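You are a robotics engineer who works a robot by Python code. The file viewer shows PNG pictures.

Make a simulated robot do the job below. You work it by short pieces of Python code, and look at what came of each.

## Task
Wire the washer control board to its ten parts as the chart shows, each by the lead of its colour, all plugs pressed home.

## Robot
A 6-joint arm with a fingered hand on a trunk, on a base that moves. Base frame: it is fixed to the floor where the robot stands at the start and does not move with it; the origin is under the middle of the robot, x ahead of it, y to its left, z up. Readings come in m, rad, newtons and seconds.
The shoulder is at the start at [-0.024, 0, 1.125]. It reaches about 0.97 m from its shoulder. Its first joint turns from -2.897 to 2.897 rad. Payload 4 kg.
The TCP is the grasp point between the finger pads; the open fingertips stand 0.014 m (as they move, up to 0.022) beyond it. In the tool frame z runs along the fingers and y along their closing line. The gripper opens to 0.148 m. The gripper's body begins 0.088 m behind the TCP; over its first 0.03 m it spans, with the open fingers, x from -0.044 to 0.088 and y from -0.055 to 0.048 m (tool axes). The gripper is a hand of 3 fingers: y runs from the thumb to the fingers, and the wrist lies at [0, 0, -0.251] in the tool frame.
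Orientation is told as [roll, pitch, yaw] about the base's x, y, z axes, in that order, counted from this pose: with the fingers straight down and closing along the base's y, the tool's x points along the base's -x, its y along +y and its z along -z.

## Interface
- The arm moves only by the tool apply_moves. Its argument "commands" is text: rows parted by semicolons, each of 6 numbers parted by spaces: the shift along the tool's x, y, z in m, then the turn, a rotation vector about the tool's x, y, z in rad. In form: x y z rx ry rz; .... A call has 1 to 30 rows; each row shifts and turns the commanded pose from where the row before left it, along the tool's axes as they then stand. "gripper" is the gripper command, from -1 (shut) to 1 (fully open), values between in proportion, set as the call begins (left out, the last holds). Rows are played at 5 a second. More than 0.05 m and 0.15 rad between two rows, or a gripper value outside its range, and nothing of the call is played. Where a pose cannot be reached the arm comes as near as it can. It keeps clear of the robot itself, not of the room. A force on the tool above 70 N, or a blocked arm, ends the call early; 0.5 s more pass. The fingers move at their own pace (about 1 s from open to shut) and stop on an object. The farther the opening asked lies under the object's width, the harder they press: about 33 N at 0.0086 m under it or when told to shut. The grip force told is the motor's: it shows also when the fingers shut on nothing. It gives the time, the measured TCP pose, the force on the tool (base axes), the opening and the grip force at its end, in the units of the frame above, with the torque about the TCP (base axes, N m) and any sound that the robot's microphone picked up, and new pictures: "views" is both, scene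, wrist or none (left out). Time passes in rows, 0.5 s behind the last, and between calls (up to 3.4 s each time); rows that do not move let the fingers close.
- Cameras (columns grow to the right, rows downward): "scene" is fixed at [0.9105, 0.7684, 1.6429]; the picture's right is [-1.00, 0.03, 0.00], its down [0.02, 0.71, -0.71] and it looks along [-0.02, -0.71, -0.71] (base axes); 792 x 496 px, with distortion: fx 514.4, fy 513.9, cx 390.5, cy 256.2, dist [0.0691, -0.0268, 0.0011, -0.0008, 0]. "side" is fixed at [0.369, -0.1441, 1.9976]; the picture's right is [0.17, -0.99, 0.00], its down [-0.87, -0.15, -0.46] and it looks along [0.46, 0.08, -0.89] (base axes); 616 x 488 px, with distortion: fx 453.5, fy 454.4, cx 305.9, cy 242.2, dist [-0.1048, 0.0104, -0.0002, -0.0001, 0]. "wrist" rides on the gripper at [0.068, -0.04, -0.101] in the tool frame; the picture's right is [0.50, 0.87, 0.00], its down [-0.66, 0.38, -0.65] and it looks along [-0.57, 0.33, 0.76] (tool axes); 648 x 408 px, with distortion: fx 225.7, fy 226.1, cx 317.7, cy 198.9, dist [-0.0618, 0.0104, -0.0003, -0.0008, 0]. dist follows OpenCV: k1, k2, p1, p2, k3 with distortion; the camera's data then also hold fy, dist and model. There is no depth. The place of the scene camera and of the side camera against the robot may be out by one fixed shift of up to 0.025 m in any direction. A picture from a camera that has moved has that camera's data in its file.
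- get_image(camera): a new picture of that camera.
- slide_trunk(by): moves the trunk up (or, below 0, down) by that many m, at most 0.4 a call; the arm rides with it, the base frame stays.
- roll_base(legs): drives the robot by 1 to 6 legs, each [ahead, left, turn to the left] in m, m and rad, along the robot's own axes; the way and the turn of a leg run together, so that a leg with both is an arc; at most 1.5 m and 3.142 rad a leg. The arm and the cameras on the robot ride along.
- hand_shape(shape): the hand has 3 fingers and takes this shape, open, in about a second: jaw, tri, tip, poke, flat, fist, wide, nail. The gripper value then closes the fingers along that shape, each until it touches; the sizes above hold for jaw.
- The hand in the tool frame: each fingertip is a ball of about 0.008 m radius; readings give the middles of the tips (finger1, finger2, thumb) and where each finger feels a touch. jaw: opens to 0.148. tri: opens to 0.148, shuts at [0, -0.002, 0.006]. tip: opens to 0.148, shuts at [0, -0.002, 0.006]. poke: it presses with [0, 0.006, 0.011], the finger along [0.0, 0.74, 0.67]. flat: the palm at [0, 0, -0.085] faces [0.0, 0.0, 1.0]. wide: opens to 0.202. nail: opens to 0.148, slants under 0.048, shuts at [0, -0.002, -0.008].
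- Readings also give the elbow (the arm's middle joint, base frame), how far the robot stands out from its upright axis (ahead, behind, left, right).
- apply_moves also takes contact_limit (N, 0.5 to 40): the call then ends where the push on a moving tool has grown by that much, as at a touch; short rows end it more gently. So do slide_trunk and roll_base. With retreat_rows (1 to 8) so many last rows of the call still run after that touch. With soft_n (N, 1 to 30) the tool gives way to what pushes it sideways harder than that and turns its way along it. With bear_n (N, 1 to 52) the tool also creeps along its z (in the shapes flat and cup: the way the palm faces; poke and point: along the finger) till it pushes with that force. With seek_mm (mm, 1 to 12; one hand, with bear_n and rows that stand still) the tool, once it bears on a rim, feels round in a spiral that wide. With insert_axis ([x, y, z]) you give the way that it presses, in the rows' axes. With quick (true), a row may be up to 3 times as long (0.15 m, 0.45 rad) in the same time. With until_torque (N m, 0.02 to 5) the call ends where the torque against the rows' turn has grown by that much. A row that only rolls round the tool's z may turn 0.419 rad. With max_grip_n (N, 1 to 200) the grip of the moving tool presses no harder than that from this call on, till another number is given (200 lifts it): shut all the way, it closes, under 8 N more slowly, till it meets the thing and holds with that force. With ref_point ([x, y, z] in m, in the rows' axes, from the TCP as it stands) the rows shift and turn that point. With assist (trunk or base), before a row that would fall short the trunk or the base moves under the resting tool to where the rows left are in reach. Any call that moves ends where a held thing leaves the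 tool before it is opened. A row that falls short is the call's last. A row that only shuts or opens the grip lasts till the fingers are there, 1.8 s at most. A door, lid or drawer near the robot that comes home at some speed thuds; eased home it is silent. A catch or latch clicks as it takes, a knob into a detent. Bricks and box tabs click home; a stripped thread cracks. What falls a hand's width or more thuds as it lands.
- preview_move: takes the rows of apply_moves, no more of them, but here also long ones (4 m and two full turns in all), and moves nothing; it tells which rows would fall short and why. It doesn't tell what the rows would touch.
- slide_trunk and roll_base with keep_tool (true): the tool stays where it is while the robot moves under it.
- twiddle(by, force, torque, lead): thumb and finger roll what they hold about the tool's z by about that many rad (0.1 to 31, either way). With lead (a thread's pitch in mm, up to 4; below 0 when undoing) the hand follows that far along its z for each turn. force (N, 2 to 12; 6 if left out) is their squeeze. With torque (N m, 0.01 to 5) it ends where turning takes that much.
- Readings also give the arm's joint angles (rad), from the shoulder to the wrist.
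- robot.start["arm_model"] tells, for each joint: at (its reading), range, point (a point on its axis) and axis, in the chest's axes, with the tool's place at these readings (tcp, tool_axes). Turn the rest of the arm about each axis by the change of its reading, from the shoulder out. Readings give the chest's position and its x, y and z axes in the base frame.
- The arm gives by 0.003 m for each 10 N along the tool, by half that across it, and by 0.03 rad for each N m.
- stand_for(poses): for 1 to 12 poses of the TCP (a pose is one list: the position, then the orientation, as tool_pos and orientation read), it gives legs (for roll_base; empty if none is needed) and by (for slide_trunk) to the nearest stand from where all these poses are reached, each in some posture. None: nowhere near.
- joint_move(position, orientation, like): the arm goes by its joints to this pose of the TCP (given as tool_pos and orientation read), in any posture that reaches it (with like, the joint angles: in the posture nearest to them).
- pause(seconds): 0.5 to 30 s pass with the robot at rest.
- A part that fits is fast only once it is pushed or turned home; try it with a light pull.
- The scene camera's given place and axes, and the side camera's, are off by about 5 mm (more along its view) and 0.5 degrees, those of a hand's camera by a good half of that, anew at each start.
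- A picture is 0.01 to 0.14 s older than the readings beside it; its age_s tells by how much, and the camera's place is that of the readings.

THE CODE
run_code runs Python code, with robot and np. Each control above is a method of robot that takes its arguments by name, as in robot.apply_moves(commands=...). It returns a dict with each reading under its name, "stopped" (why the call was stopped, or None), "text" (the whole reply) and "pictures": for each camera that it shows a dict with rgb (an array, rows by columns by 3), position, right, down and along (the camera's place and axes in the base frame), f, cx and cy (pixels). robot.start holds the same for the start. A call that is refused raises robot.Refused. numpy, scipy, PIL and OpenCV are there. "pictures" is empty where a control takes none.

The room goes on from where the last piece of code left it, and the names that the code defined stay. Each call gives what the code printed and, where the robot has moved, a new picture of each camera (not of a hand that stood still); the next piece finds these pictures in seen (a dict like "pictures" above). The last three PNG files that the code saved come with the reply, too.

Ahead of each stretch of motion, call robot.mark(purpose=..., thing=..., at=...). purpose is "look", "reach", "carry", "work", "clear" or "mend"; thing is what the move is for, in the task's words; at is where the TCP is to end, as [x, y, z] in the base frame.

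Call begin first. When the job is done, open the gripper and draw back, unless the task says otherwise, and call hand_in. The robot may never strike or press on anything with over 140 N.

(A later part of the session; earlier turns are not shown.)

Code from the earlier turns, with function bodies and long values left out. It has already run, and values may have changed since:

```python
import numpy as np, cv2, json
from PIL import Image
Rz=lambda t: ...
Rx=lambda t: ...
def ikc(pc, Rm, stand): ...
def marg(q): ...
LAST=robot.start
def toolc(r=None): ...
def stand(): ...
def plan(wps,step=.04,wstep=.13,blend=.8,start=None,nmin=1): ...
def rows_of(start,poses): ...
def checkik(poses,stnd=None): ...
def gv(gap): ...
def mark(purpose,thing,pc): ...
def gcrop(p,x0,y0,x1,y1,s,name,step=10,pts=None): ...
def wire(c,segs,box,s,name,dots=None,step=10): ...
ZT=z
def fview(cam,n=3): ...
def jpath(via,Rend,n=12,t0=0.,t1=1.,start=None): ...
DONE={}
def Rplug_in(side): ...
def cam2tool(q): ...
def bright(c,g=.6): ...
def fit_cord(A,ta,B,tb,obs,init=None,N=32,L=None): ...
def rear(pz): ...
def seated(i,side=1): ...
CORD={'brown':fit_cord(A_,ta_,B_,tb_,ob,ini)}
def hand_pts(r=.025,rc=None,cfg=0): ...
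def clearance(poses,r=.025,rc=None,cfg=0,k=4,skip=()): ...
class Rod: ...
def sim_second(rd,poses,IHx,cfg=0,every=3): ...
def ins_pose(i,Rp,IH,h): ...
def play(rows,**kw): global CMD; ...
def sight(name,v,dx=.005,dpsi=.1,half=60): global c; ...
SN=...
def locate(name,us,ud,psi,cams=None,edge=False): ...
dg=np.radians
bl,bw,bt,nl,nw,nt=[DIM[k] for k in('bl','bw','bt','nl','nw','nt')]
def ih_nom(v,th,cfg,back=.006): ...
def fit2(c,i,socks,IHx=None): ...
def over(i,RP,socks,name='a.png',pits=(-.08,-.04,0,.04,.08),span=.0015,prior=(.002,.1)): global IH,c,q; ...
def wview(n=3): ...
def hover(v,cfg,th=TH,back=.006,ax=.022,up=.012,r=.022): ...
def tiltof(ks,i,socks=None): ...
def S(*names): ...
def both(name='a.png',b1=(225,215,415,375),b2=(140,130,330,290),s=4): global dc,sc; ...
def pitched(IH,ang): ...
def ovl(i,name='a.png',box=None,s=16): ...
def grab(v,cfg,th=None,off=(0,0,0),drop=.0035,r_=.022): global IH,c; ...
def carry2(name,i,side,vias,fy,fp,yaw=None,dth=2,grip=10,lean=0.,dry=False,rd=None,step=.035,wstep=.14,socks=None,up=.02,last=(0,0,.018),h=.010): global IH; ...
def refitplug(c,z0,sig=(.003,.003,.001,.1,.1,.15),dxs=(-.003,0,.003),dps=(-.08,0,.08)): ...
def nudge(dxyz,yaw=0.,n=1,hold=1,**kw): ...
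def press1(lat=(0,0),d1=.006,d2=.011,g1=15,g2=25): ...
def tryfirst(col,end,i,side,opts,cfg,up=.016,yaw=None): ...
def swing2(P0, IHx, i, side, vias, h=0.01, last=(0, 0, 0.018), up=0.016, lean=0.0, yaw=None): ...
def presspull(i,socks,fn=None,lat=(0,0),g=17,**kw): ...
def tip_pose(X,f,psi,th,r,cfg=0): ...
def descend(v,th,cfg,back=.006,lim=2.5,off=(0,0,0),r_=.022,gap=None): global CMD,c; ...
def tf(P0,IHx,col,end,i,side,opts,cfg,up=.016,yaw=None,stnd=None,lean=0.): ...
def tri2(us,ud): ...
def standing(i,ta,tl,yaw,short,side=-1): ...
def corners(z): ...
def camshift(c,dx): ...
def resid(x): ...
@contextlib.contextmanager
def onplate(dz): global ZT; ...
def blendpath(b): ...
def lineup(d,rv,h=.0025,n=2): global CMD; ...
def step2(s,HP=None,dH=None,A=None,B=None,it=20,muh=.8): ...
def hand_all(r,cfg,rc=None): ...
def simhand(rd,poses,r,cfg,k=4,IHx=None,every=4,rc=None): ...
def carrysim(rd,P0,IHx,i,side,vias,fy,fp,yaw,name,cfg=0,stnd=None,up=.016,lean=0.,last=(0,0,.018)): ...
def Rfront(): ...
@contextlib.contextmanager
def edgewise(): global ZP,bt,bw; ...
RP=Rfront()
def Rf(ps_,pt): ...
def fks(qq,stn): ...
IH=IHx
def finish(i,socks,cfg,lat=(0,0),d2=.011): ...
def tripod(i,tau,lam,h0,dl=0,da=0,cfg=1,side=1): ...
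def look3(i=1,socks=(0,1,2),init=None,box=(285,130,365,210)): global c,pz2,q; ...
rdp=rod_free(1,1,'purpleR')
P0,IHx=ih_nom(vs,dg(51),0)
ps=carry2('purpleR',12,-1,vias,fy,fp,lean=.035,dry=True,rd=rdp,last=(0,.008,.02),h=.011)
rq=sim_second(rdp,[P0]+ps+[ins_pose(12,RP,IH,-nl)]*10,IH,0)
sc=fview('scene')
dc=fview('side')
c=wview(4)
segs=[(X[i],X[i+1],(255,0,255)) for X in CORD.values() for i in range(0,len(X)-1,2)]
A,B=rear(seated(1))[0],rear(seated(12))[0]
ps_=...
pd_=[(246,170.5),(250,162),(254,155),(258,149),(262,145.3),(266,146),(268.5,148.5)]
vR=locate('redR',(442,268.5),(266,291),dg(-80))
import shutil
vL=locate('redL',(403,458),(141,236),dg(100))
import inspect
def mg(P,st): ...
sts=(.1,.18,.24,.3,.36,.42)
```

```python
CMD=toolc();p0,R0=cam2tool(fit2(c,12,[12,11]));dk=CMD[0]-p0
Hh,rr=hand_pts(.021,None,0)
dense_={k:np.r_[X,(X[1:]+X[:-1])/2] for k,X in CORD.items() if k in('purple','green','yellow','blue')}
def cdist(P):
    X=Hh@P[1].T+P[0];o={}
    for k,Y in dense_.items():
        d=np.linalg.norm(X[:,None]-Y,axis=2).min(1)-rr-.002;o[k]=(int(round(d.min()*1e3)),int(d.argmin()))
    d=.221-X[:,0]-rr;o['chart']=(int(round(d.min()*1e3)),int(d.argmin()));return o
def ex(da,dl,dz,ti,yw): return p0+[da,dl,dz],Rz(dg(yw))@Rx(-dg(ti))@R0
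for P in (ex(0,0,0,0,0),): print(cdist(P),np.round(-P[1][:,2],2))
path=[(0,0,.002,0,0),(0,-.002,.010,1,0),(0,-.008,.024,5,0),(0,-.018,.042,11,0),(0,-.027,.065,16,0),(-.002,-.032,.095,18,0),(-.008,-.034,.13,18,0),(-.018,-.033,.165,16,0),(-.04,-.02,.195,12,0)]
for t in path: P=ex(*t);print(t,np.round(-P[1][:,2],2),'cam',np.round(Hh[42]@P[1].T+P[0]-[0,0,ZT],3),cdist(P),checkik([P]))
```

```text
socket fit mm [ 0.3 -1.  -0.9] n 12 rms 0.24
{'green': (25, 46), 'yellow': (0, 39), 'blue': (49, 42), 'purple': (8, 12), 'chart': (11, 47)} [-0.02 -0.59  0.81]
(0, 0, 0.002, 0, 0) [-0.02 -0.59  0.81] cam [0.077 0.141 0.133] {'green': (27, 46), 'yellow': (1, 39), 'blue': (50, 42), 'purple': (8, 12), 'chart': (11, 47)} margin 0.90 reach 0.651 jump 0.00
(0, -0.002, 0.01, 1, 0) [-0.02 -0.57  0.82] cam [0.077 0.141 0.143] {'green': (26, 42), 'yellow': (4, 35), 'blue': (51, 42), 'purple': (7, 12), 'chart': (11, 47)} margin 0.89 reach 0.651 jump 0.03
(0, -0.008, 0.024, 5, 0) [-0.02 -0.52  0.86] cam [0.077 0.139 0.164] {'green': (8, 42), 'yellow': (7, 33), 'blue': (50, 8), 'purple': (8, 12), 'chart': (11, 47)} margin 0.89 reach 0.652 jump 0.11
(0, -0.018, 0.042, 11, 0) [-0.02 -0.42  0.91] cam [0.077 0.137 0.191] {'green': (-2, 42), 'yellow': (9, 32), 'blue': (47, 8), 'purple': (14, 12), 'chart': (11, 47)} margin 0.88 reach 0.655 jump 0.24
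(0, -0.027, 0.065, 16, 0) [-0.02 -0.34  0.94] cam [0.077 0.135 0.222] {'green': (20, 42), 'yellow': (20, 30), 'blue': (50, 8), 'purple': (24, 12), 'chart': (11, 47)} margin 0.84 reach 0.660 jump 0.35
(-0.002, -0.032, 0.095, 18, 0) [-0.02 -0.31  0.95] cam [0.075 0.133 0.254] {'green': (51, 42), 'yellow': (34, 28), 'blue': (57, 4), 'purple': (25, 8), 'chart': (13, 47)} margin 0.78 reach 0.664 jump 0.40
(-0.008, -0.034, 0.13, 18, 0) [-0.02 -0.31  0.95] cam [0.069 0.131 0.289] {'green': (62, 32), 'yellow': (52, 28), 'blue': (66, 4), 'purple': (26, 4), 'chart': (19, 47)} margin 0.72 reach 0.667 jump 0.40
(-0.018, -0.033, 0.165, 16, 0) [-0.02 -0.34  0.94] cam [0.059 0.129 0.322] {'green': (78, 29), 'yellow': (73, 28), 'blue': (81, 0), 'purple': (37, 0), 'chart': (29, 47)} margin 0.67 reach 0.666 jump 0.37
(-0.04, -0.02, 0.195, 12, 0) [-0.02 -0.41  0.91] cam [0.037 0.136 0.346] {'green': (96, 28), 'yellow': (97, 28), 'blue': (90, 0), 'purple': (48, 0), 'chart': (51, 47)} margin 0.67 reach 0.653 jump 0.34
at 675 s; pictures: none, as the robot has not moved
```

```python
path=[(0,0,.002,0,0),(0,-.001,.010,2,-1),(0,-.005,.023,6,-5),(0,-.012,.041,12,-11),(0,-.021,.065,17,-15),(-.002,-.028,.095,20,-18),(-.008,-.031,.13,21,-20),(-.018,-.028,.165,21,-22)]
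for t in path: P=ex(*t);print(t,np.round(-P[1][:,2],2),'cam',np.round(Hh[42]@P[1].T+P[0]-[0,0,ZT],3),cdist(P),checkik([P]))
Pe=ex(*path[-1]);hv=hover(vL,0,th=dg(52))
print(LAST['joint angles'],np.round(ikc(*Pe,stand())[0],2),np.round(ikc(*hv,stand())[0],2))
wps=jpath([np.array([a,l,ZT+h]) for a,l,h in[(.08,.25,.295),(-.04,.36,.27),(-.16,.45,.14)]]+[hv[0]+[0,0,.02],hv[0]],hv[1],t0=0,t1=.92,start=Pe)
s0,ps=plan(wps,.04,.145,.8,start=Pe);print(len(ps),checkik([ex(*t) for t in path]+ps),clearance(ps,r=.0215,cfg=0,k=5))
for p,R in ps: print(np.round(p-[0,0,ZT],3),np.round(-R[:,2],2),'cam',np.round(Hh[42]@R.T+p-[0,0,ZT],3))
```

```text
(0, 0, 0.002, 0, 0) [-0.02 -0.59  0.81] cam [0.077 0.141 0.133] {'green': (27, 46), 'yellow': (1, 39), 'blue': (50, 42), 'purple': (8, 12), 'chart': (11, 47)} margin 0.90 reach 0.651 jump 0.00
(0, -0.001, 0.01, 2, -1) [-0.03 -0.56  0.83] cam [0.075 0.144 0.145] {'green': (26, 42), 'yellow': (5, 35), 'blue': (48, 42), 'purple': (8, 12), 'chart': (14, 47)} margin 0.92 reach 0.648 jump 0.05
(0, -0.005, 0.023, 6, -5) [-0.07 -0.5   0.87] cam [0.069 0.15  0.164] {'green': (14, 42), 'yellow': (8, 34), 'blue': (44, 42), 'purple': (8, 12), 'chart': (15, 20)} margin 0.97 reach 0.641 jump 0.16
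(0, -0.012, 0.041, 12, -11) [-0.1  -0.4   0.91] cam [0.062 0.16  0.192] {'green': (16, 42), 'yellow': (10, 32), 'blue': (36, 8), 'purple': (10, 0), 'chart': (14, 20)} margin 1.02 reach 0.637 jump 0.36
(0, -0.021, 0.065, 17, -15) [-0.11 -0.31  0.94] cam [0.059 0.164 0.223] {'green': (34, 42), 'yellow': (16, 32), 'blue': (38, 8), 'purple': (13, 9), 'chart': (14, 20)} margin 0.99 reach 0.640 jump 0.54
(-0.002, -0.028, 0.095, 20, -18) [-0.11 -0.26  0.96] cam [0.056 0.167 0.257] {'green': (47, 32), 'yellow': (33, 32), 'blue': (48, 5), 'purple': (8, 8), 'chart': (15, 20)} margin 0.93 reach 0.645 jump 0.65
(-0.008, -0.031, 0.13, 21, -20) [-0.11 -0.24  0.97] cam [0.049 0.169 0.293] {'green': (58, 32), 'yellow': (51, 28), 'blue': (60, 4), 'purple': (15, 4), 'chart': (21, 20)} margin 0.87 reach 0.648 jump 0.72
(-0.018, -0.028, 0.165, 21, -22) [-0.12 -0.23  0.97] cam [0.037 0.175 0.328] {'green': (78, 28), 'yellow': (76, 28), 'blue': (77, 0), 'purple': (30, 0), 'chart': (31, 20)} margin 0.83 reach 0.648 jump 0.78
[0.016, 0.887, 0.0, 1.117, 0.723, 1.107, -1.97] [[-0.09  0.56  0.    1.14  0.23  1.18 -1.19]
 [-0.09  0.56  0.    1.14 -2.91 -1.18  1.95]] [[-0.52  0.54  0.    2.35  2.1   0.78  0.11]
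 [-0.52  0.54  0.    2.35 -1.04 -0.78 -3.04]]
24 margin 0.21 reach 0.651 jump 0.20 [((19.0, 23, 12), 'redL'), ((25.8, 23, 0), 'table'), ((30.8, 0, 0), 'cord purple'), ((40.0, 0, 20), 'chart'), ((77.4, 0, 0), 'cord blue')]
[0.127 0.219 0.246] [-0.09 -0.27  0.96] cam [0.031 0.18  0.339]
[0.11  0.23  0.263] [-0.05 -0.35  0.93] cam [0.018 0.189 0.359]
[0.094 0.241 0.28 ] [-0.01 -0.43  0.9 ] cam [0.007 0.199 0.38 ]
[0.078 0.253 0.291] [ 0.03 -0.5   0.87] cam [-0.005  0.211  0.394]
[0.06  0.268 0.291] [ 0.06 -0.55  0.83] cam [-0.016  0.226  0.399]
[0.042 0.285 0.287] [ 0.09 -0.61  0.79] cam [-0.028  0.242  0.399]
[0.025 0.301 0.283] [ 0.11 -0.65  0.75] cam [-0.038  0.259  0.4  ]
[0.007 0.317 0.28 ] [ 0.12 -0.7   0.71] cam [-0.047  0.275  0.4  ]
[-0.01   0.332  0.276] [ 0.13 -0.73  0.67] cam [-0.055  0.291  0.4  ]
[-0.027  0.348  0.273] [ 0.13 -0.76  0.63] cam [-0.063  0.306  0.4  ]
[-0.043  0.362  0.265] [ 0.13 -0.79  0.6 ] cam [-0.069  0.319  0.394]
[-0.057  0.373  0.252] [ 0.12 -0.81  0.57] cam [-0.073  0.33   0.383]
[-0.071  0.383  0.237] [ 0.11 -0.83  0.55] cam [-0.076  0.34   0.368]
[-0.084  0.393  0.222] [ 0.09 -0.84  0.54] cam [-0.08   0.349  0.353]
[-0.098  0.403  0.207] [ 0.07 -0.85  0.53] cam [-0.083  0.358  0.338]
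[-0.111  0.413  0.193] [ 0.06 -0.85  0.52] cam [-0.087  0.366  0.321]
[-0.125  0.423  0.178] [ 0.04 -0.85  0.52] cam [-0.091  0.375  0.304]
[-0.138  0.433  0.164] [ 0.02 -0.85  0.53] cam [-0.095  0.383  0.286]
[-0.151  0.443  0.149] [-0.   -0.84  0.54] cam [-0.1    0.39   0.267]
[-0.163  0.452  0.133] [-0.02 -0.83  0.56] cam [-0.105  0.396  0.246]
[-0.172  0.458  0.114] [-0.04 -0.81  0.58] cam [-0.108  0.399  0.222]
[-0.181  0.465  0.093] [-0.06 -0.79  0.61] cam [-0.112  0.402  0.196]
[-0.191  0.472  0.065] [-0.06 -0.79  0.62] cam [-0.121  0.408  0.167]
[-0.193  0.473  0.047] [-0.06 -0.79  0.62] cam [-0.123  0.409  0.148]
at 675 s; pictures: none, as the robot has not moved
```

```python
path=[(0,0,.002,0,0),(0,-.001,.010,2,-1),(0,-.005,.023,6,-5),(0,-.013,.041,11,-10),(0,-.024,.065,16,-15),(-.001,-.033,.095,19,-18),(-.006,-.036,.13,20,-19),(-.016,-.031,.165,19,-20)]
pre=[ex(*t) for t in path];print([min(v[0] for v in cdist(P).values()) for P in pre]);Pe=pre[-1]
wps=jpath([np.array([a,l,ZT+h]) for a,l,h in[(.08,.245,.29),(-.04,.36,.265),(-.16,.45,.14)]]+[hv[0]+[0,0,.02],hv[0]],hv[1],t0=0,t1=.94,start=Pe)
s0,ps=plan(wps,.042,.145,.8,start=Pe);ps=pre+ps;print(len(ps),checkik(ps),clearance(ps[8:],r=.0215,cfg=0,k=4))
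CMD=(p0,R0);rows=rows_of(CMD,ps);print(max(np.linalg.norm(r_[3:]) for r_ in rows),max(np.linalg.norm(r_[:3]) for r_ in rows))
mark('clear','purple plug',pre[-1][0]);r=play(rows[:8],gripper=gv(.026)) if False else None
mark('reach','red lead, plug',hv[0])
if len(rows)>30:
    s0,ps=plan(wps,.047,.149,.8,start=Pe);ps=pre+ps;rows=rows_of(CMD,ps);print(len(rows))
```

```text
[1, 5, 8, 8, 13, 13, 19, 29]
32 margin 0.21 reach 0.651 jump 0.18 [((19.0, 23, 12), 'redL'), ((25.8, 23, 0), 'table'), ((32.7, 0, 0), 'cord purple'), ((39.1, 0, 20), 'chart')]
0.138802594159475 0.036742693537782346
31
at 675 s; pictures: none, as the robot has not moved
```

```python
path=[(0,0,.002,0,0),(0,-.001,.010,2,-1),(0,-.005,.023,6,-5),(0,-.013,.041,11,-10),(0,-.024,.065,16,-14),(-.001,-.033,.095,18,-14)]
pre=[ex(*t) for t in path];Pe=pre[-1]
wps=jpath([Pe[0]+[-.005,-.003,.04],Pe[0]+[-.018,.002,.078]]+[np.array([a,l,ZT+h]) for a,l,h in[(.08,.245,.29),(-.04,.36,.265),(-.16,.45,.14)]]+[hv[0]+[0,0,.02],hv[0]],hv[1],t0=0,t1=.97,start=Pe)
s0,ps=plan(wps,.045,.149,.8,start=Pe);ps=pre+ps;print(len(ps),checkik(ps),clearance(ps[6:],r=.0215,cfg=0,k=4));print([min((v[0],k) for k,v in cdist(P).items()) for P in ps[:14]])
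rows=rows_of(CMD,ps);print(max(np.linalg.norm(r_[3:]) for r_ in rows),max(np.linalg.norm(r_[:3]) for r_ in rows))
```

```text
29 margin 0.21 reach 0.664 jump 0.17 [((17.3, 0, 20), 'chart'), ((19.0, 22, 12), 'redL'), ((19.4, 0, 5), 'cord purple'), ((25.8, 22, 0), 'table')]
[(1, 'yellow'), (5, 'yellow'), (8, 'purple'), (8, 'yellow'), (13, 'yellow'), (14, 'chart'), (15, 'chart'), (18, 'chart'), (27, 'chart'), (38, 'chart'), (48, 'purple'), (54, 'purple'), (51, 'purple'), (50, 'purple')]
0.14544780372204044 0.031337096763633145
at 675 s; pictures: none, as the robot has not moved
```

```python
mark('reach','red lead, plug',hv[0]);CFG=0
r=play(rows+[np.zeros(6)],gripper=gv(.027))
w=sight('redL',vL);print(w,np.degrees(w[2]))
both('b.png',(205,170,395,350),(200,110,380,290),4)
```

```text
t 681.8 tcp [-0.1919  0.472   0.908 ] F [ 0.5 -0.8  0. ] gap 0.0266 grip 0.1 |  | 
    stops so far: 1
    off command mm [ 1.3 -0.9  1.5]
flat [-0.1915  0.494   1.5155] moved [ 0.0001 -0.0002  0.0199]
[-0.1915  0.494   1.5155] 86.83262431961617
at 682 s; pictures: scene, wrist, side, a.png, b.png
```

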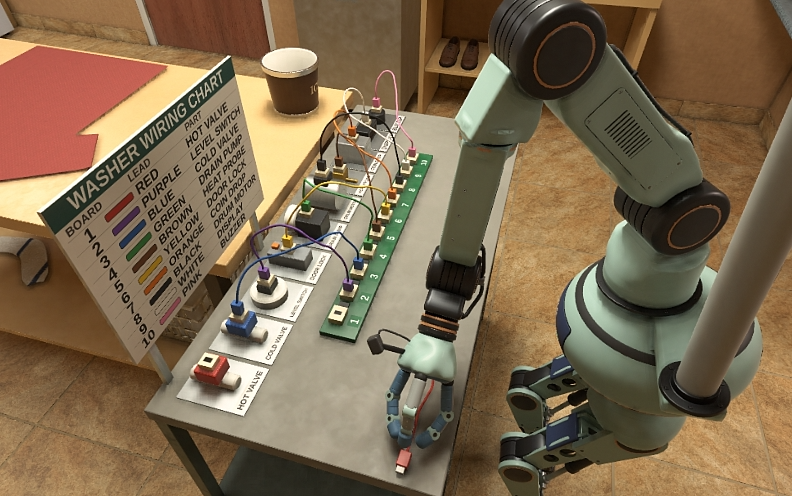

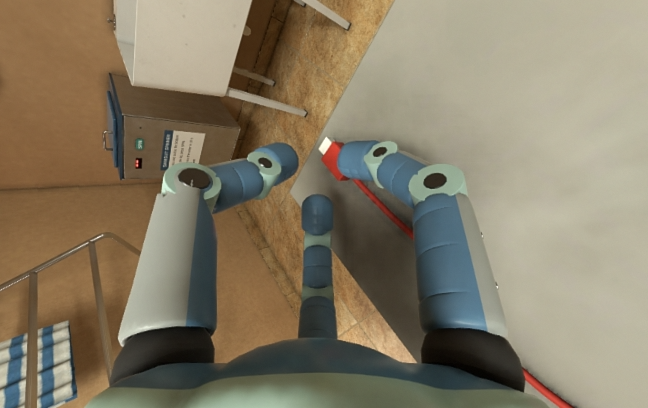

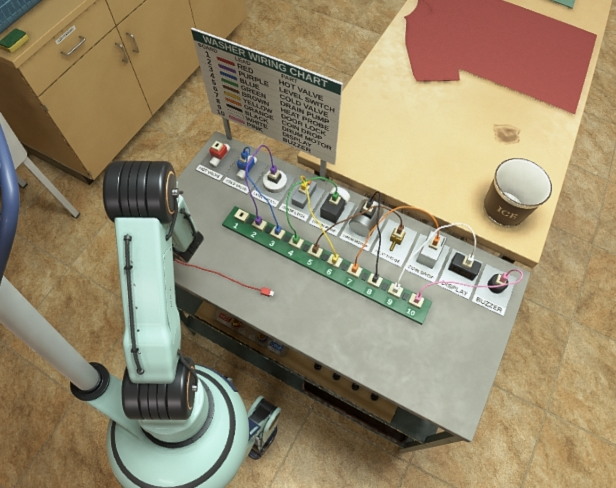

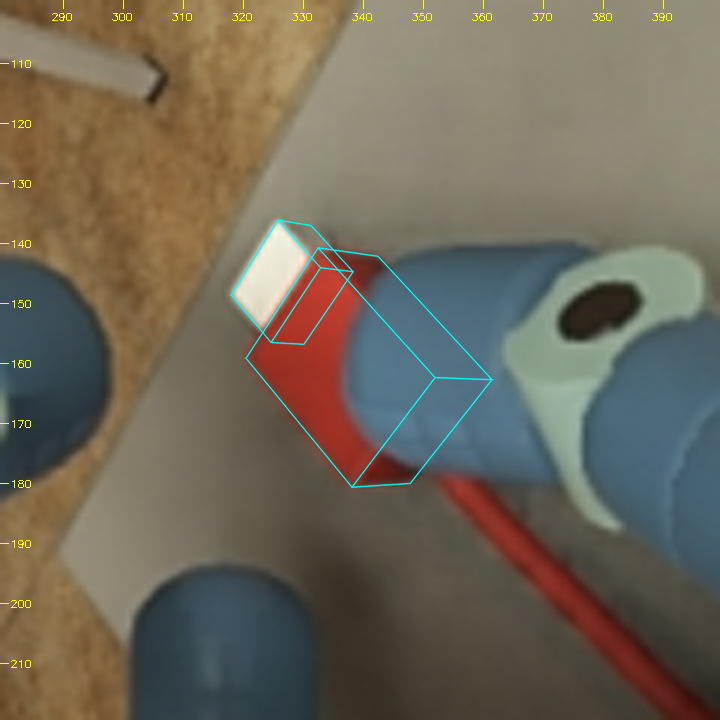

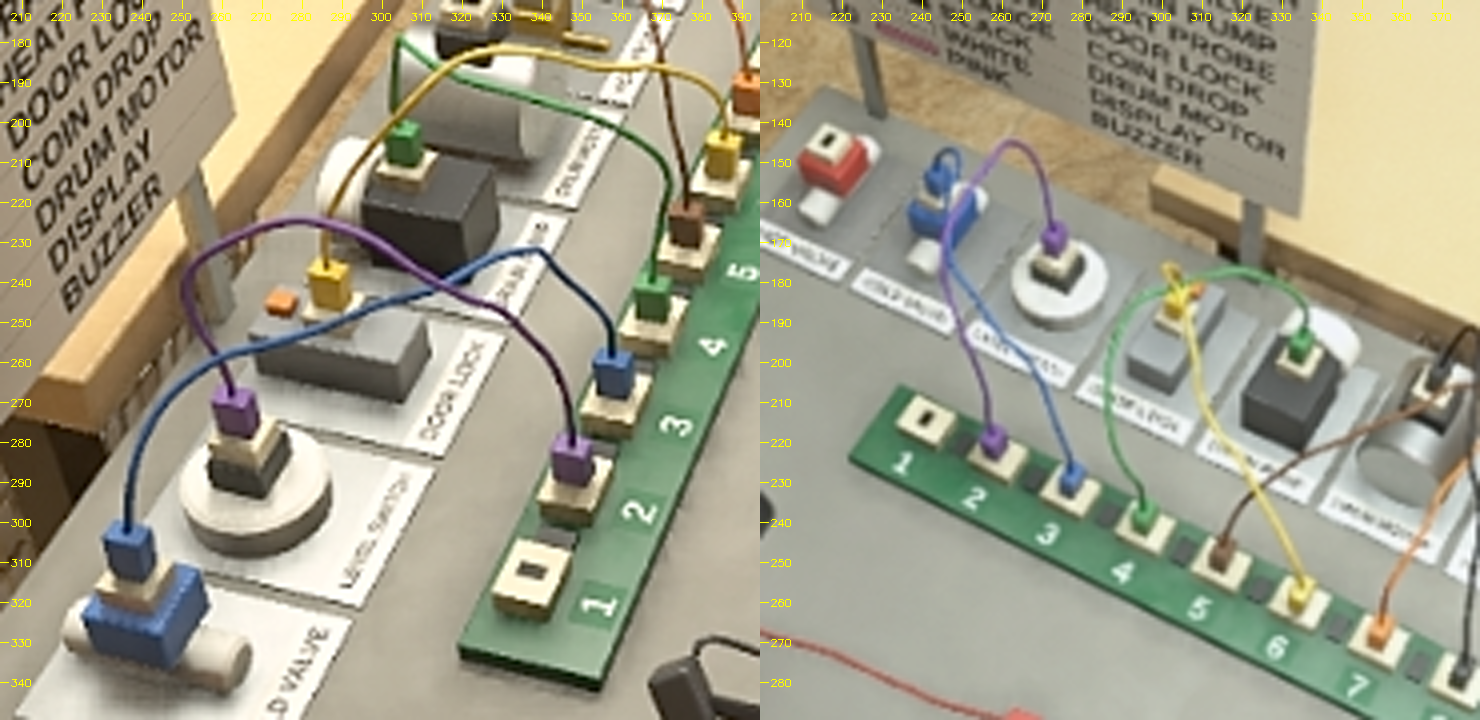

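```python
for i,ss in((1,[0,1,2]),(2,[1,2,3]),(3,[2,3,4]),(12,[12,11,13]),(11,[10,11,12]),(13,[12,13,14])): _=tiltof([sc,dc],i,ss)
P0,IHx=ih_nom(w,dg(52),0);IHx=pitched(IHx,dg(2));CORD.pop('red',None)
opts=[([(-.17,.46,.075),(-.11,.39,.115),(-.04,.31,.10)],[.2,.6,1],[.15,.5,.88]),
      ([(-.18,.45,.09),(-.14,.35,.14),(-.06,.285,.115)],[.2,.6,1],[.15,.5,.88]),
      ([(-.15,.47,.07),(-.07,.42,.10),(-.01,.33,.09)],[.2,.6,1],[.15,.5,.88])]
out=tf(P0,IHx,'red','L',0,1,opts,0)
```

```text
pose [0.0004 0.2108 0.0394] nose dir [-0.005  -0.0209 -0.9998] psi -1.804 width dir [-0.996  -0.0887  0.0068] rms 0.64
   -> board socket 2 tilt a,l deg [0.3 1.2] nose short mm 2.7
pose [0.0012 0.1486 0.0379] nose dir [ 0.0058  0.0694 -0.9976] psi 1.487 width dir [-0.9941 -0.1075 -0.0133] rms 0.64
   -> board socket 3 tilt a,l deg [-0.3 -4. ] nose short mm 1.3
pose [0.0005 0.0895 0.0369] nose dir [ 0.0398  0.0391 -0.9984] psi 0.776 width dir [-0.9926 -0.1134 -0.044 ] rms 0.71
   -> board socket 4 tilt a,l deg [-2.3 -2.2] nose short mm 0.3
pose [0.1533 0.2511 0.069 ] nose dir [ 0.0545  0.0324 -0.998 ] psi 0.537 width dir [-0.9952 -0.0802 -0.0569] rms 0.67
   -> the level switch tilt a,l deg [-3.1 -1.9] nose short mm 1.6
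pose [0.1523 0.3487 0.0809] nose dir [ 0.0808  0.0109 -0.9967] psi 0.134 width dir [-0.9964 -0.0253 -0.081 ] rms 0.66
   -> the cold valve tilt a,l deg [-4.6 -0.6] nose short mm 3.7
pose [0.1532 0.1494 0.0595] nose dir [ 0.0437  0.0875 -0.9952] psi 1.107 width dir [-0.9965 -0.0668 -0.0497] rms 0.65
   -> the door lock tilt a,l deg [-2.5 -5. ] nose short mm 1.0
[(-0.17, 0.46, 0.075), (-0.11, 0.39, 0.115), (-0.04, 0.31, 0.1)] 14 margin 0.27 reach 0.603 jump 0.49 [((18.3, 12, 24), 'sock0'), ((31.4, 12, 24), 'board'), ((39.1, 0, 12), 'table')]
  free plug p [-0.175  0.032  0.008] nose [ 0.04 -1.    0.  ] face [-1.   -0.04 -0.03] hand-cord 18 
  cord [[-0.033, 0.262, 0.099], [-0.091, 0.241, 0.099], [-0.137, 0.211, 0.068], [-0.165, 0.166, 0.033], [-0.176, 0.107, 0.012]]
[(-0.18, 0.45, 0.09), (-0.14, 0.35, 0.14), (-0.06, 0.285, 0.115)] 14 margin 0.26 reach 0.603 jump 0.50 [((18.3, 12, 24), 'sock0'), ((31.4, 12, 24), 'board'), ((40.1, 10, 8), 'cord purple')]
  free plug p [-0.16   0.02   0.008] nose [ 0.1  -0.99  0.  ] face [-0.99 -0.1  -0.03] hand-cord 19 
  cord [[-0.032, 0.26, 0.099], [-0.089, 0.235, 0.099], [-0.133, 0.202, 0.068], [-0.158, 0.155, 0.033], [-0.166, 0.095, 0.012]]
[(-0.15, 0.47, 0.07), (-0.07, 0.42, 0.1), (-0.01, 0.33, 0.09)] 14 margin 0.27 reach 0.604 jump 0.48 [((18.3, 12, 24), 'sock0'), ((31.4, 12, 24), 'board'), ((36.1, 0, 12), 'table')]
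  free plug p [-0.174  0.052  0.008] nose [-0.99 -0.11  0.01] face [ 0.05 -0.37  0.93] hand-cord 32 
  cord [[0.005, 0.237, 0.099], [0.006, 0.175, 0.1], [-0.008, 0.122, 0.068], [-0.044, 0.084, 0.033], [-0.1, 0.063, 0.012]]
at 682 s; pictures: none, as the robot has not moved
```

```python
opts=[([(-.16,.465,.075),(-.09,.405,.11),(-.025,.32,.095)],[.2,.6,1],[.15,.5,.88]),
      ([(-.16,.465,.06),(-.09,.405,.085),(-.025,.32,.08)],[.2,.6,1],[.15,.5,.88]),
      ([(-.16,.47,.09),(-.09,.42,.15),(-.02,.33,.13)],[.2,.6,1],[.3,.7,1]),
      ([(-.16,.47,.09),(-.09,.42,.15),(-.02,.33,.13)],[.2,.6,1],[.1,.3,.7]),
      ([(-.15,.48,.08),(-.06,.44,.13),(0,.34,.12)],[.2,.6,1],[.3,.7,1]),
      ([(-.17,.46,.075),(-.11,.39,.115),(-.04,.31,.10)],[.2,.6,1],[.35,.8,1]),
      ([(-.17,.46,.06),(-.11,.39,.08),(-.04,.31,.08)],[.2,.6,1],[.1,.3,.7])]
out=tf(P0,IHx,'red','L',0,1,opts,0)
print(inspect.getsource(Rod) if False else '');S('step2')
```

```text
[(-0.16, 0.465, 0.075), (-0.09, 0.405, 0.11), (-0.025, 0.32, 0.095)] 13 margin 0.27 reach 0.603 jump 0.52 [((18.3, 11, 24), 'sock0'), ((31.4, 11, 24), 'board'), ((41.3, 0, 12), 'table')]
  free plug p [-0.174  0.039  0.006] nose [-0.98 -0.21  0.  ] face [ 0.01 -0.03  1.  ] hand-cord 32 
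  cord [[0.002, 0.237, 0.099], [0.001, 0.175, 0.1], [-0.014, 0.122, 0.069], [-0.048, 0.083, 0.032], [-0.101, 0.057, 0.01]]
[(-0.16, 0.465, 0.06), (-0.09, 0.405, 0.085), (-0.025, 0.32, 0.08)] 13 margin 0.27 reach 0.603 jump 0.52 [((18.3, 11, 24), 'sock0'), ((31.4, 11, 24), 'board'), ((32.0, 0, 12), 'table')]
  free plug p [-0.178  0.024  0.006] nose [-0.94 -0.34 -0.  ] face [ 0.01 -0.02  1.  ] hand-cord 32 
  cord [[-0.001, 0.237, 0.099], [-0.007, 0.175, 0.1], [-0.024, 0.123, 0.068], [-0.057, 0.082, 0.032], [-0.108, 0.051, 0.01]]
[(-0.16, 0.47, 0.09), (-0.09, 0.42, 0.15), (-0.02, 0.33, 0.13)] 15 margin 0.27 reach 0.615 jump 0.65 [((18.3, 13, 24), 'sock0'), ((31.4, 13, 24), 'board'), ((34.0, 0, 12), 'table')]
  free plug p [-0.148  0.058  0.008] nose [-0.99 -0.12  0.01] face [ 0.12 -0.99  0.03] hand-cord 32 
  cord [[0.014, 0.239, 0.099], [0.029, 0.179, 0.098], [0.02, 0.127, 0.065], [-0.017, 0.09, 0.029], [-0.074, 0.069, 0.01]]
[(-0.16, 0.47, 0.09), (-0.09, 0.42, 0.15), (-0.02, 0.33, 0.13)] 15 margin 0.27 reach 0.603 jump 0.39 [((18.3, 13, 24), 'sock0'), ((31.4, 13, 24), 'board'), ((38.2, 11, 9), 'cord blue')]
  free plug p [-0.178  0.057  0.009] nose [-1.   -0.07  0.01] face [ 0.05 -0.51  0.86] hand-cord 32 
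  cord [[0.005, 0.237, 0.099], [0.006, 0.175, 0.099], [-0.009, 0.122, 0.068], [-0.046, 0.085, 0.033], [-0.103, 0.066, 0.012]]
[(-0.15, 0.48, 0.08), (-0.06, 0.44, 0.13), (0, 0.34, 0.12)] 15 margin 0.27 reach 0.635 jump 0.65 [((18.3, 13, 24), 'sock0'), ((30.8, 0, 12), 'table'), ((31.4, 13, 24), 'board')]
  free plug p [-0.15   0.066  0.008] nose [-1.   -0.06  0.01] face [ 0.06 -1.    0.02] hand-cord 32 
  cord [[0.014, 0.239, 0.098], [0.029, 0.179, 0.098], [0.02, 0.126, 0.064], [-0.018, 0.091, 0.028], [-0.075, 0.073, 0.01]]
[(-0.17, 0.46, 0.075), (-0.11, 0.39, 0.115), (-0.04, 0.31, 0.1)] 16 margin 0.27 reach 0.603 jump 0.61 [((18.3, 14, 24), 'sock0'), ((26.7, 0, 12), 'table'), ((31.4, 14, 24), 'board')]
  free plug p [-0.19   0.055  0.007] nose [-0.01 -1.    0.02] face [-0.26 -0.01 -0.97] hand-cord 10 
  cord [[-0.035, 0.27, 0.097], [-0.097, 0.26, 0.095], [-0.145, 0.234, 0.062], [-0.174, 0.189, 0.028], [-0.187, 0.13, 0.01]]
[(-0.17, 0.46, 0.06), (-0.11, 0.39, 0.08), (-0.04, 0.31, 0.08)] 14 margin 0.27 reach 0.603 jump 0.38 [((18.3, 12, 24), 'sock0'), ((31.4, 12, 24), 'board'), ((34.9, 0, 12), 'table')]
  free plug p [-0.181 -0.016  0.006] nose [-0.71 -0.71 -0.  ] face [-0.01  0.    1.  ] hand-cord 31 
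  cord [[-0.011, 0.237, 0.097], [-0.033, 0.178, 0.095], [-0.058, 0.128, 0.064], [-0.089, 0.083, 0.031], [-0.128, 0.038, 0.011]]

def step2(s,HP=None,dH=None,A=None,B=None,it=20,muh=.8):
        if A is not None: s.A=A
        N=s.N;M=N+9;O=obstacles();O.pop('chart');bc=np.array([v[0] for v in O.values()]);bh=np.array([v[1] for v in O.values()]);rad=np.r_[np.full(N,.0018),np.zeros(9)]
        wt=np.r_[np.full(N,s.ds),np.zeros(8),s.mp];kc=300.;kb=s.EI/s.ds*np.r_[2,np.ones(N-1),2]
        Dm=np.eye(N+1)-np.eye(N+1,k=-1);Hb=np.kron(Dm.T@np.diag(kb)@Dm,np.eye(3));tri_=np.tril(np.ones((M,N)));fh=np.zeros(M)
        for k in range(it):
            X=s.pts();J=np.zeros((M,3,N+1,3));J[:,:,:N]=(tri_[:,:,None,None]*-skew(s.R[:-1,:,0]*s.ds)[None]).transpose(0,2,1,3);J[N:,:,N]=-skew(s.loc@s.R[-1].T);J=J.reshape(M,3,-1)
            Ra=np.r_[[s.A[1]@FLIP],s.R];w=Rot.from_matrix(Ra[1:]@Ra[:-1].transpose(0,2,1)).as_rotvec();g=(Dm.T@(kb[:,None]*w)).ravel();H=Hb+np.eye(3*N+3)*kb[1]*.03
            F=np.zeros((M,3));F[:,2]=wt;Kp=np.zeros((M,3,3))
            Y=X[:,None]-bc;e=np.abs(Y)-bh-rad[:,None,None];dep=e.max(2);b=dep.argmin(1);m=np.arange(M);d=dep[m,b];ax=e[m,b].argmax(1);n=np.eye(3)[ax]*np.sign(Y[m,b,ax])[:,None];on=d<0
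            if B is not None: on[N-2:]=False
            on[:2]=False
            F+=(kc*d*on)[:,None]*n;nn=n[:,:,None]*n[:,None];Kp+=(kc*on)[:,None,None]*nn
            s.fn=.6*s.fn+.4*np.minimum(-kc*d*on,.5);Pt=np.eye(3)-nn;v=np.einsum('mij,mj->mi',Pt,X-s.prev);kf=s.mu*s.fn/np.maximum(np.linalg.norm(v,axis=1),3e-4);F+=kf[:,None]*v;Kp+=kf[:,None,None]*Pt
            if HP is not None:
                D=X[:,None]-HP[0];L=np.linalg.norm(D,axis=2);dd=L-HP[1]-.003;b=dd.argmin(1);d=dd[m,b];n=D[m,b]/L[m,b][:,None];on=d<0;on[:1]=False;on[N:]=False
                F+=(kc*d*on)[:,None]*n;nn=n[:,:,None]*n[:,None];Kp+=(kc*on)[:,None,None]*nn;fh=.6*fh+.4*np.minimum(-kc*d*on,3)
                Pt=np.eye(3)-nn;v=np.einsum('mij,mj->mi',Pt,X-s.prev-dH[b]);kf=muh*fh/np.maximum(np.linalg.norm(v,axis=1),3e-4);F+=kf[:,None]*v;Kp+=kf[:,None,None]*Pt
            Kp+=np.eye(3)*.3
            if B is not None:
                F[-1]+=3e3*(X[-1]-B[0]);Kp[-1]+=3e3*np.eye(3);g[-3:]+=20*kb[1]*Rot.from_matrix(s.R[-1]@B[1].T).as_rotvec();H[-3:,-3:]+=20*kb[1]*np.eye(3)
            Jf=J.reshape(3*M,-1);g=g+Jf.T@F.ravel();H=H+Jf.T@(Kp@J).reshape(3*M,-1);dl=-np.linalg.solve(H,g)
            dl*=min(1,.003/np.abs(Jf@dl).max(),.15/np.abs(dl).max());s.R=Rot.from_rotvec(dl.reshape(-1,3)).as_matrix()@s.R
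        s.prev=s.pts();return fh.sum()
at 682 s; pictures: none, as the robot has not moved
```

```python
opts=[([(-.178,.455,.055),(-.13,.375,.075),(-.05,.295,.078)],[.2,.6,1],[.08,.25,.65]),
      ([(-.185,.45,.055),(-.15,.36,.075),(-.06,.285,.078)],[.2,.6,1],[.08,.25,.65]),
      ([(-.19,.44,.05),(-.17,.34,.07),(-.07,.275,.078)],[.2,.6,1],[.05,.2,.6]),
      ([(-.19,.44,.04),(-.17,.33,.05),(-.075,.27,.07)],[.2,.6,1],[.02,.1,.5]),
      ([(-.185,.45,.06),(-.15,.36,.09),(-.06,.285,.09)],[.2,.6,1],[.1,.35,.75])]
out=tf(P0,IHx,'red','L',0,1,opts,0)
```

```text
[(-0.178, 0.455, 0.055), (-0.13, 0.375, 0.075), (-0.05, 0.295, 0.078)] 15 margin 0.27 reach 0.603 jump 0.36 [((18.3, 13, 24), 'sock0'), ((31.2, 0, 12), 'table'), ((31.4, 13, 24), 'board')]
  free plug p [-0.168 -0.034  0.006] nose [-0.56 -0.83 -0.  ] face [-0.01  0.    1.  ] hand-cord 31 
  cord [[-0.014, 0.235, 0.095], [-0.039, 0.178, 0.09], [-0.064, 0.128, 0.06], [-0.093, 0.079, 0.029], [-0.126, 0.029, 0.011]]
[(-0.185, 0.45, 0.055), (-0.15, 0.36, 0.075), (-0.06, 0.285, 0.078)] 15 margin 0.25 reach 0.603 jump 0.37 [((18.3, 13, 24), 'sock0'), ((30.8, 0, 12), 'table'), ((31.4, 13, 24), 'board')]
  free plug p [-0.155 -0.041  0.006] nose [-0.52 -0.86 -0.  ] face [-0.01  0.    1.  ] hand-cord 30 
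  cord [[-0.013, 0.235, 0.095], [-0.036, 0.177, 0.09], [-0.059, 0.125, 0.06], [-0.086, 0.076, 0.029], [-0.116, 0.023, 0.011]]
[(-0.19, 0.44, 0.05), (-0.17, 0.34, 0.07), (-0.07, 0.275, 0.078)] 16 margin 0.19 reach 0.603 jump 0.37 [((18.3, 14, 24), 'sock0'), ((26.0, 0, 12), 'table'), ((31.4, 14, 24), 'board')]
  free plug p [-0.14  -0.048  0.006] nose [-0.47 -0.88 -0.  ] face [-0.01  0.    1.  ] hand-cord 30 
  cord [[-0.011, 0.234, 0.095], [-0.032, 0.175, 0.09], [-0.053, 0.123, 0.06], [-0.077, 0.072, 0.029], [-0.105, 0.018, 0.011]]
[(-0.19, 0.44, 0.04), (-0.17, 0.33, 0.05), (-0.075, 0.27, 0.07)] 17 margin 0.17 reach 0.603 jump 0.37 [((18.3, 15, 24), 'sock0'), ((19.8, 0, 12), 'table'), ((26.9, 10, 8), 'cord purple')]
  free plug p [-0.134 -0.051  0.006] nose [-0.45 -0.89 -0.  ] face [-0.01  0.    1.  ] hand-cord 31 
  cord [[-0.011, 0.234, 0.095], [-0.031, 0.175, 0.09], [-0.051, 0.122, 0.06], [-0.073, 0.071, 0.029], [-0.1, 0.016, 0.011]]
[(-0.185, 0.45, 0.06), (-0.15, 0.36, 0.09), (-0.06, 0.285, 0.09)] 14 margin 0.25 reach 0.603 jump 0.44 [((18.3, 12, 24), 'sock0'), ((31.4, 12, 24), 'board'), ((33.9, 0, 12), 'table')]
  free plug p [-0.144 -0.036  0.006] nose [-0.57 -0.82 -0.  ] face [-0. -0.  1.] hand-cord 27 
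  cord [[-0.008, 0.236, 0.098], [-0.024, 0.176, 0.096], [-0.044, 0.124, 0.065], [-0.069, 0.076, 0.032], [-0.101, 0.026, 0.011]]
at 682 s; pictures: none, as the robot has not moved
```

```python
mark('reach','red lead, plug',np.r_[w[:2],ZT+.012])
w,m,ok=grab(w,0,th=dg(52),r_=.0213)
```

```text
t 684.9 tcp [-0.1929  0.4914  0.8786] F [0.8 1.  1.6] gap 0.0272 grip 0.1 | stopped in row 11: the force on the tool changed by as much as was ask | 
    tips [[0.0183, 0.0101, 0.0057], [-0.0187, 0.0103, 0.0055], [0.0003, -0.0217, 0.0055]] touch [[0.0209, 0.0164, 0.0098], [-0.0212, 0.0173, 0.0112], None]
    stops so far: 1
    off command mm [0. 0. 0.]
flat [-0.1919  0.4942  1.5062] moved [-0.0004  0.0002 -0.0094]
pair in the plug frame mm [[-3.8, -17.1, 2.0], [-4.4, 19.9, 2.1]] r [20.9 21.3 21.7] touch [1, 1, 0]
t 686.1 tcp [-0.1912  0.4897  0.877 ] F [-0.3  0.1  0.8] gap 0.0188 grip 5.2 |  | 
    tips [[0.0152, 0.0069, 0.0046], [-0.0152, 0.0062, 0.005], [0.0003, -0.0115, 0.0051]] touch [[0.0105, 0.007, 0.0048], [-0.0088, 0.0057, 0.0045], None]
    stops so far: 1
    off command mm [1.1 0.4 1.9]
r [16.7 16.4 11.5] touch [1, 1, 0]
coarse [-1.   0.   0.5] -0.04 in hand: theta 50.4 tips [[-4.4, -15.3, 2.9], [-3.8, 15.1, 2.5], [7.7, 0.0, 16.4]] n 95 rms 0.27 moved [-0.  -0.3 -0.2] [ 0.02  0.01 -0.01]
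at 686 s; pictures: scene, wrist, side, a.png
```

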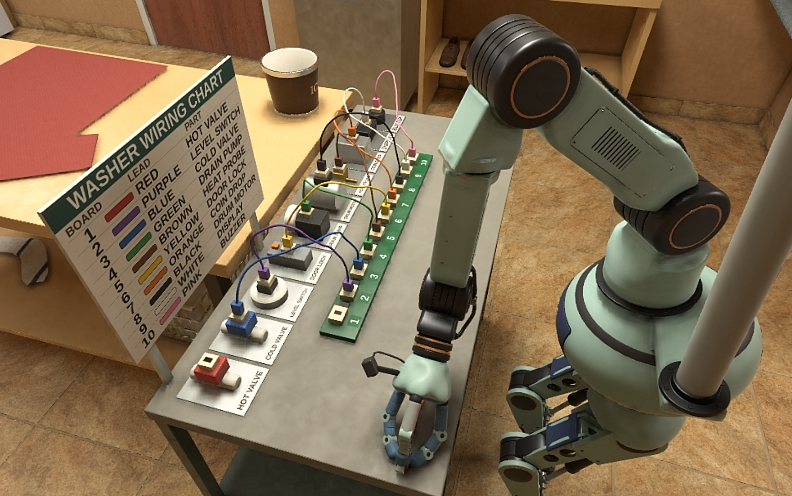

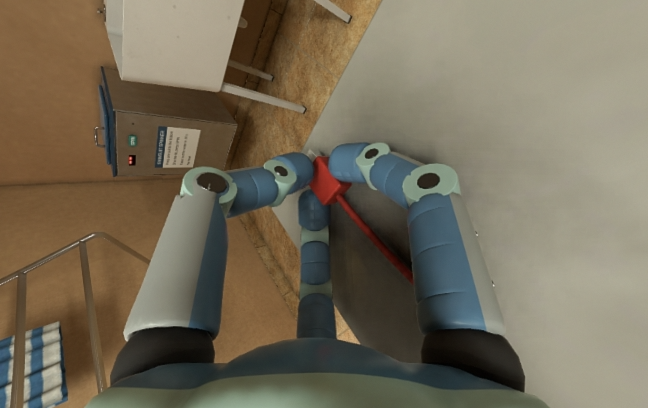

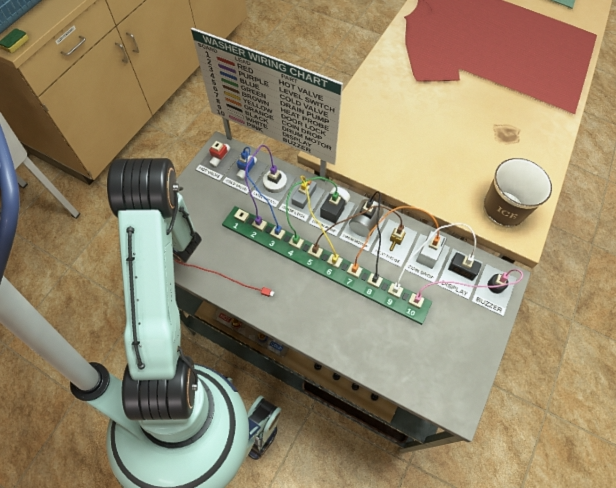

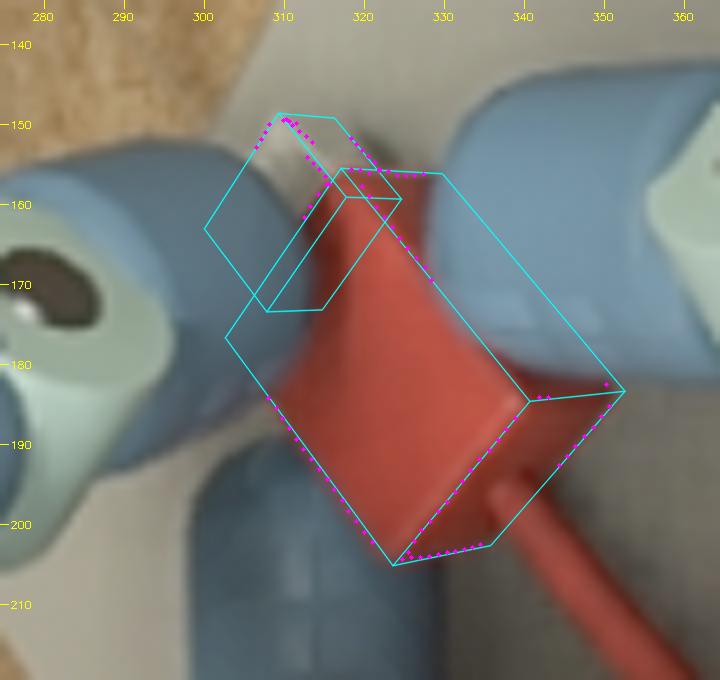

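```python
CMD=cam2tool(c)
vias=[(-.18,.453,.056),(-.138,.37,.076),(-.054,.292,.08)];fy=[.2,.6,1];fp=[.08,.25,.65]
d,rv=carry2('redL',0,1,vias,fy,fp,dth=3,socks=[0,1],up=.016)
```

```text
15 rows margin 0.26 reach 0.600 jump 0.36
[((18.4, 13, 24), 'sock0'), ((30.6, 0, 0), 'table'), ((31.4, 13, 28), 'board'), ((42.5, 9, 8), 'cord purple'), ((43.0, 11, 10), 'cord blue')]
t 689.7 tcp [-0.0011  0.2794  0.9216] F [ 0.6 -0.5 -0.1] gap 0.0173 grip 10.2 |  | 
    tips [[0.015, 0.005, 0.0037], [-0.0143, 0.0038, 0.0042], [0.0002, -0.0075, 0.002]] touch [[0.0096, 0.005, 0.0045], [-0.009, 0.004, 0.0042], [-0.0005, -0.0036, 0.006]]
    stops so far: 1
    off command mm [-0.9 -1.4  1.8]
coarse [1. 0. 1.] -0.08 in hand: theta 51.7 tips [[-4.7, -14.8, 3.0], [-3.9, 14.6, 2.5], [1.5, 0.5, 13.3]] n 88 rms 0.29 moved [ 0.3 -0.8 -0.8] [ 0.01  0.05 -0.01]
socket fit mm [ 0.2  0.4 -0.7] n 57 rms 0.45
nose - slot mm [-0.5  2.  10.7] plug rot [ 0.023 -0.009 -0.021]
at 690 s; pictures: scene, wrist, side, a.png
```

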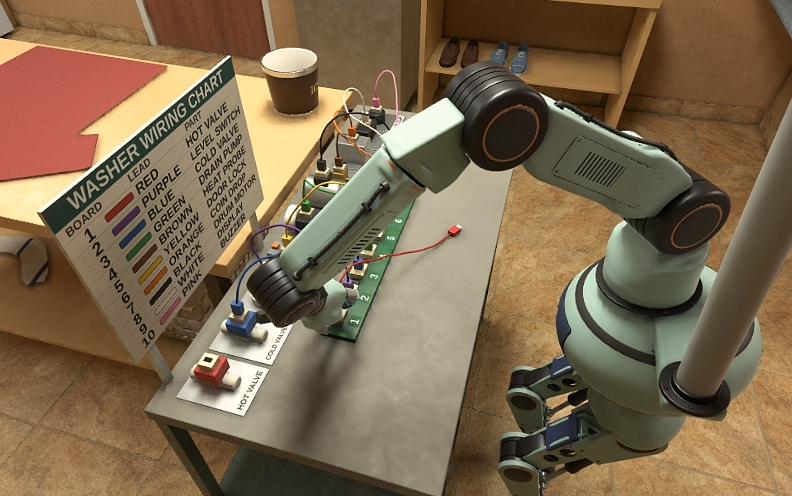

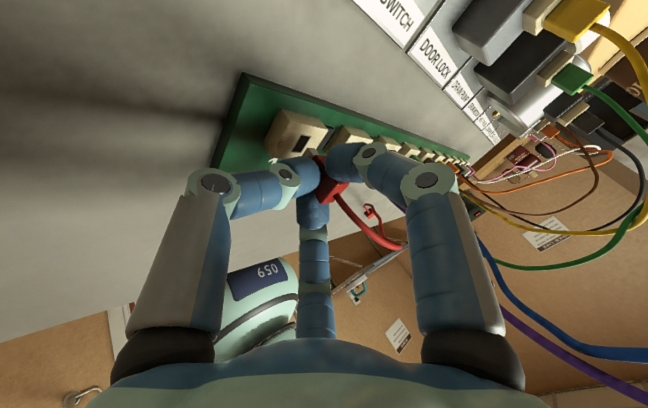

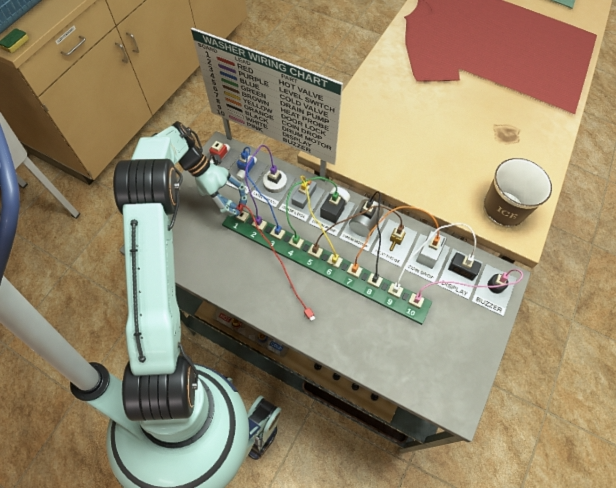

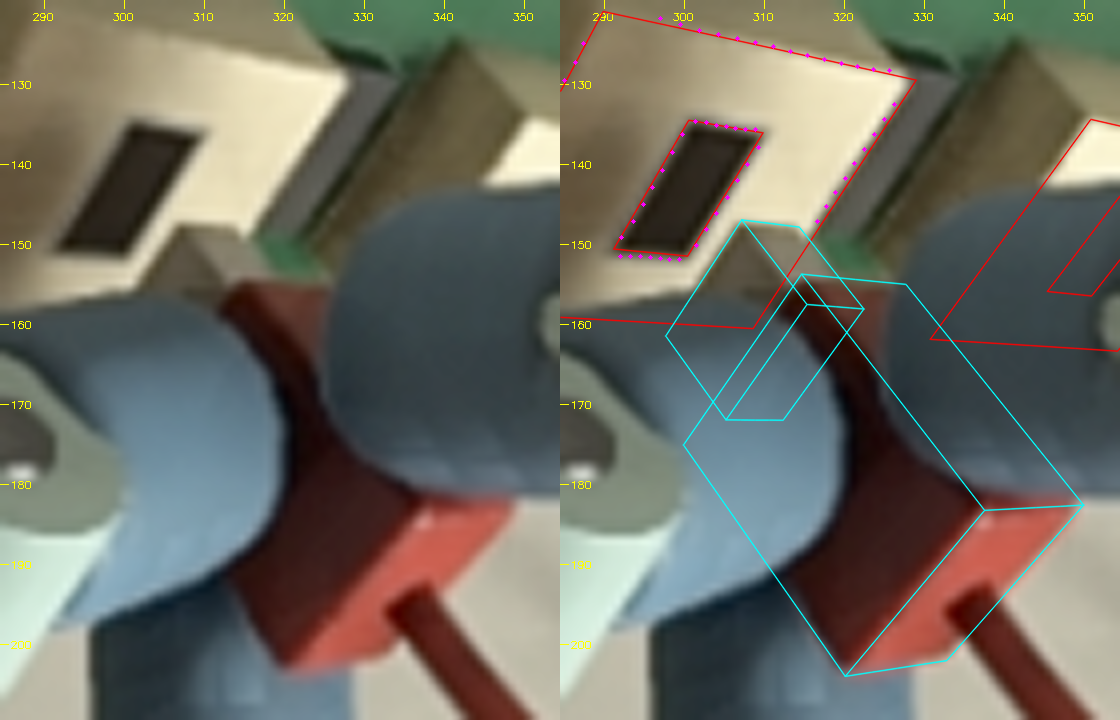

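```python
r=lineup(d*[.85,.85,1],rv*[.8,.5,.6],h=.003)
d,rv=over(0,RP,[0,1],pits=(-.03,0,.03),span=.001,prior=(.001,.05));ovl(0,'b.png',box=(285,128,330,171))
```

```text
t 690.7 tcp [-0.0015  0.2789  0.912 ] F [-0.   0.3 -0.8] gap 0.0173 grip 9.6 |  | 
    tips [[0.015, 0.005, 0.0037], [-0.0134, 0.0039, 0.0039], [0.0002, -0.0075, 0.002]] touch [[0.0098, 0.0049, 0.0033], [-0.0075, 0.0042, 0.0038], [-0.0002, -0.0021, 0.0055]]
    stops so far: 1
    off command mm [-0.9  0.1 -1.5]
coarse [ 0.   0.  -0.5] -0.03 in hand: theta 51.3 tips [[-4.7, -14.3, 2.8], [-3.8, 14.1, 2.6], [1.8, 0.8, 13.1]] n 83 rms 0.23 moved [ 0.5 -0.4 -0.5] [-0.    0.02  0.02]
socket fit mm [ 1.4  0.6 -0.1] n 36 rms 0.46
nose - slot mm [0.8 2.1 1.9] plug rot [ 0.019  0.013 -0.001]
px per mm a,l,z [[0.78, -1.19], [-1.11, -0.11], [0.79, 1.05]]
at 691 s; pictures: scene, wrist, side, a.png, b.png
```

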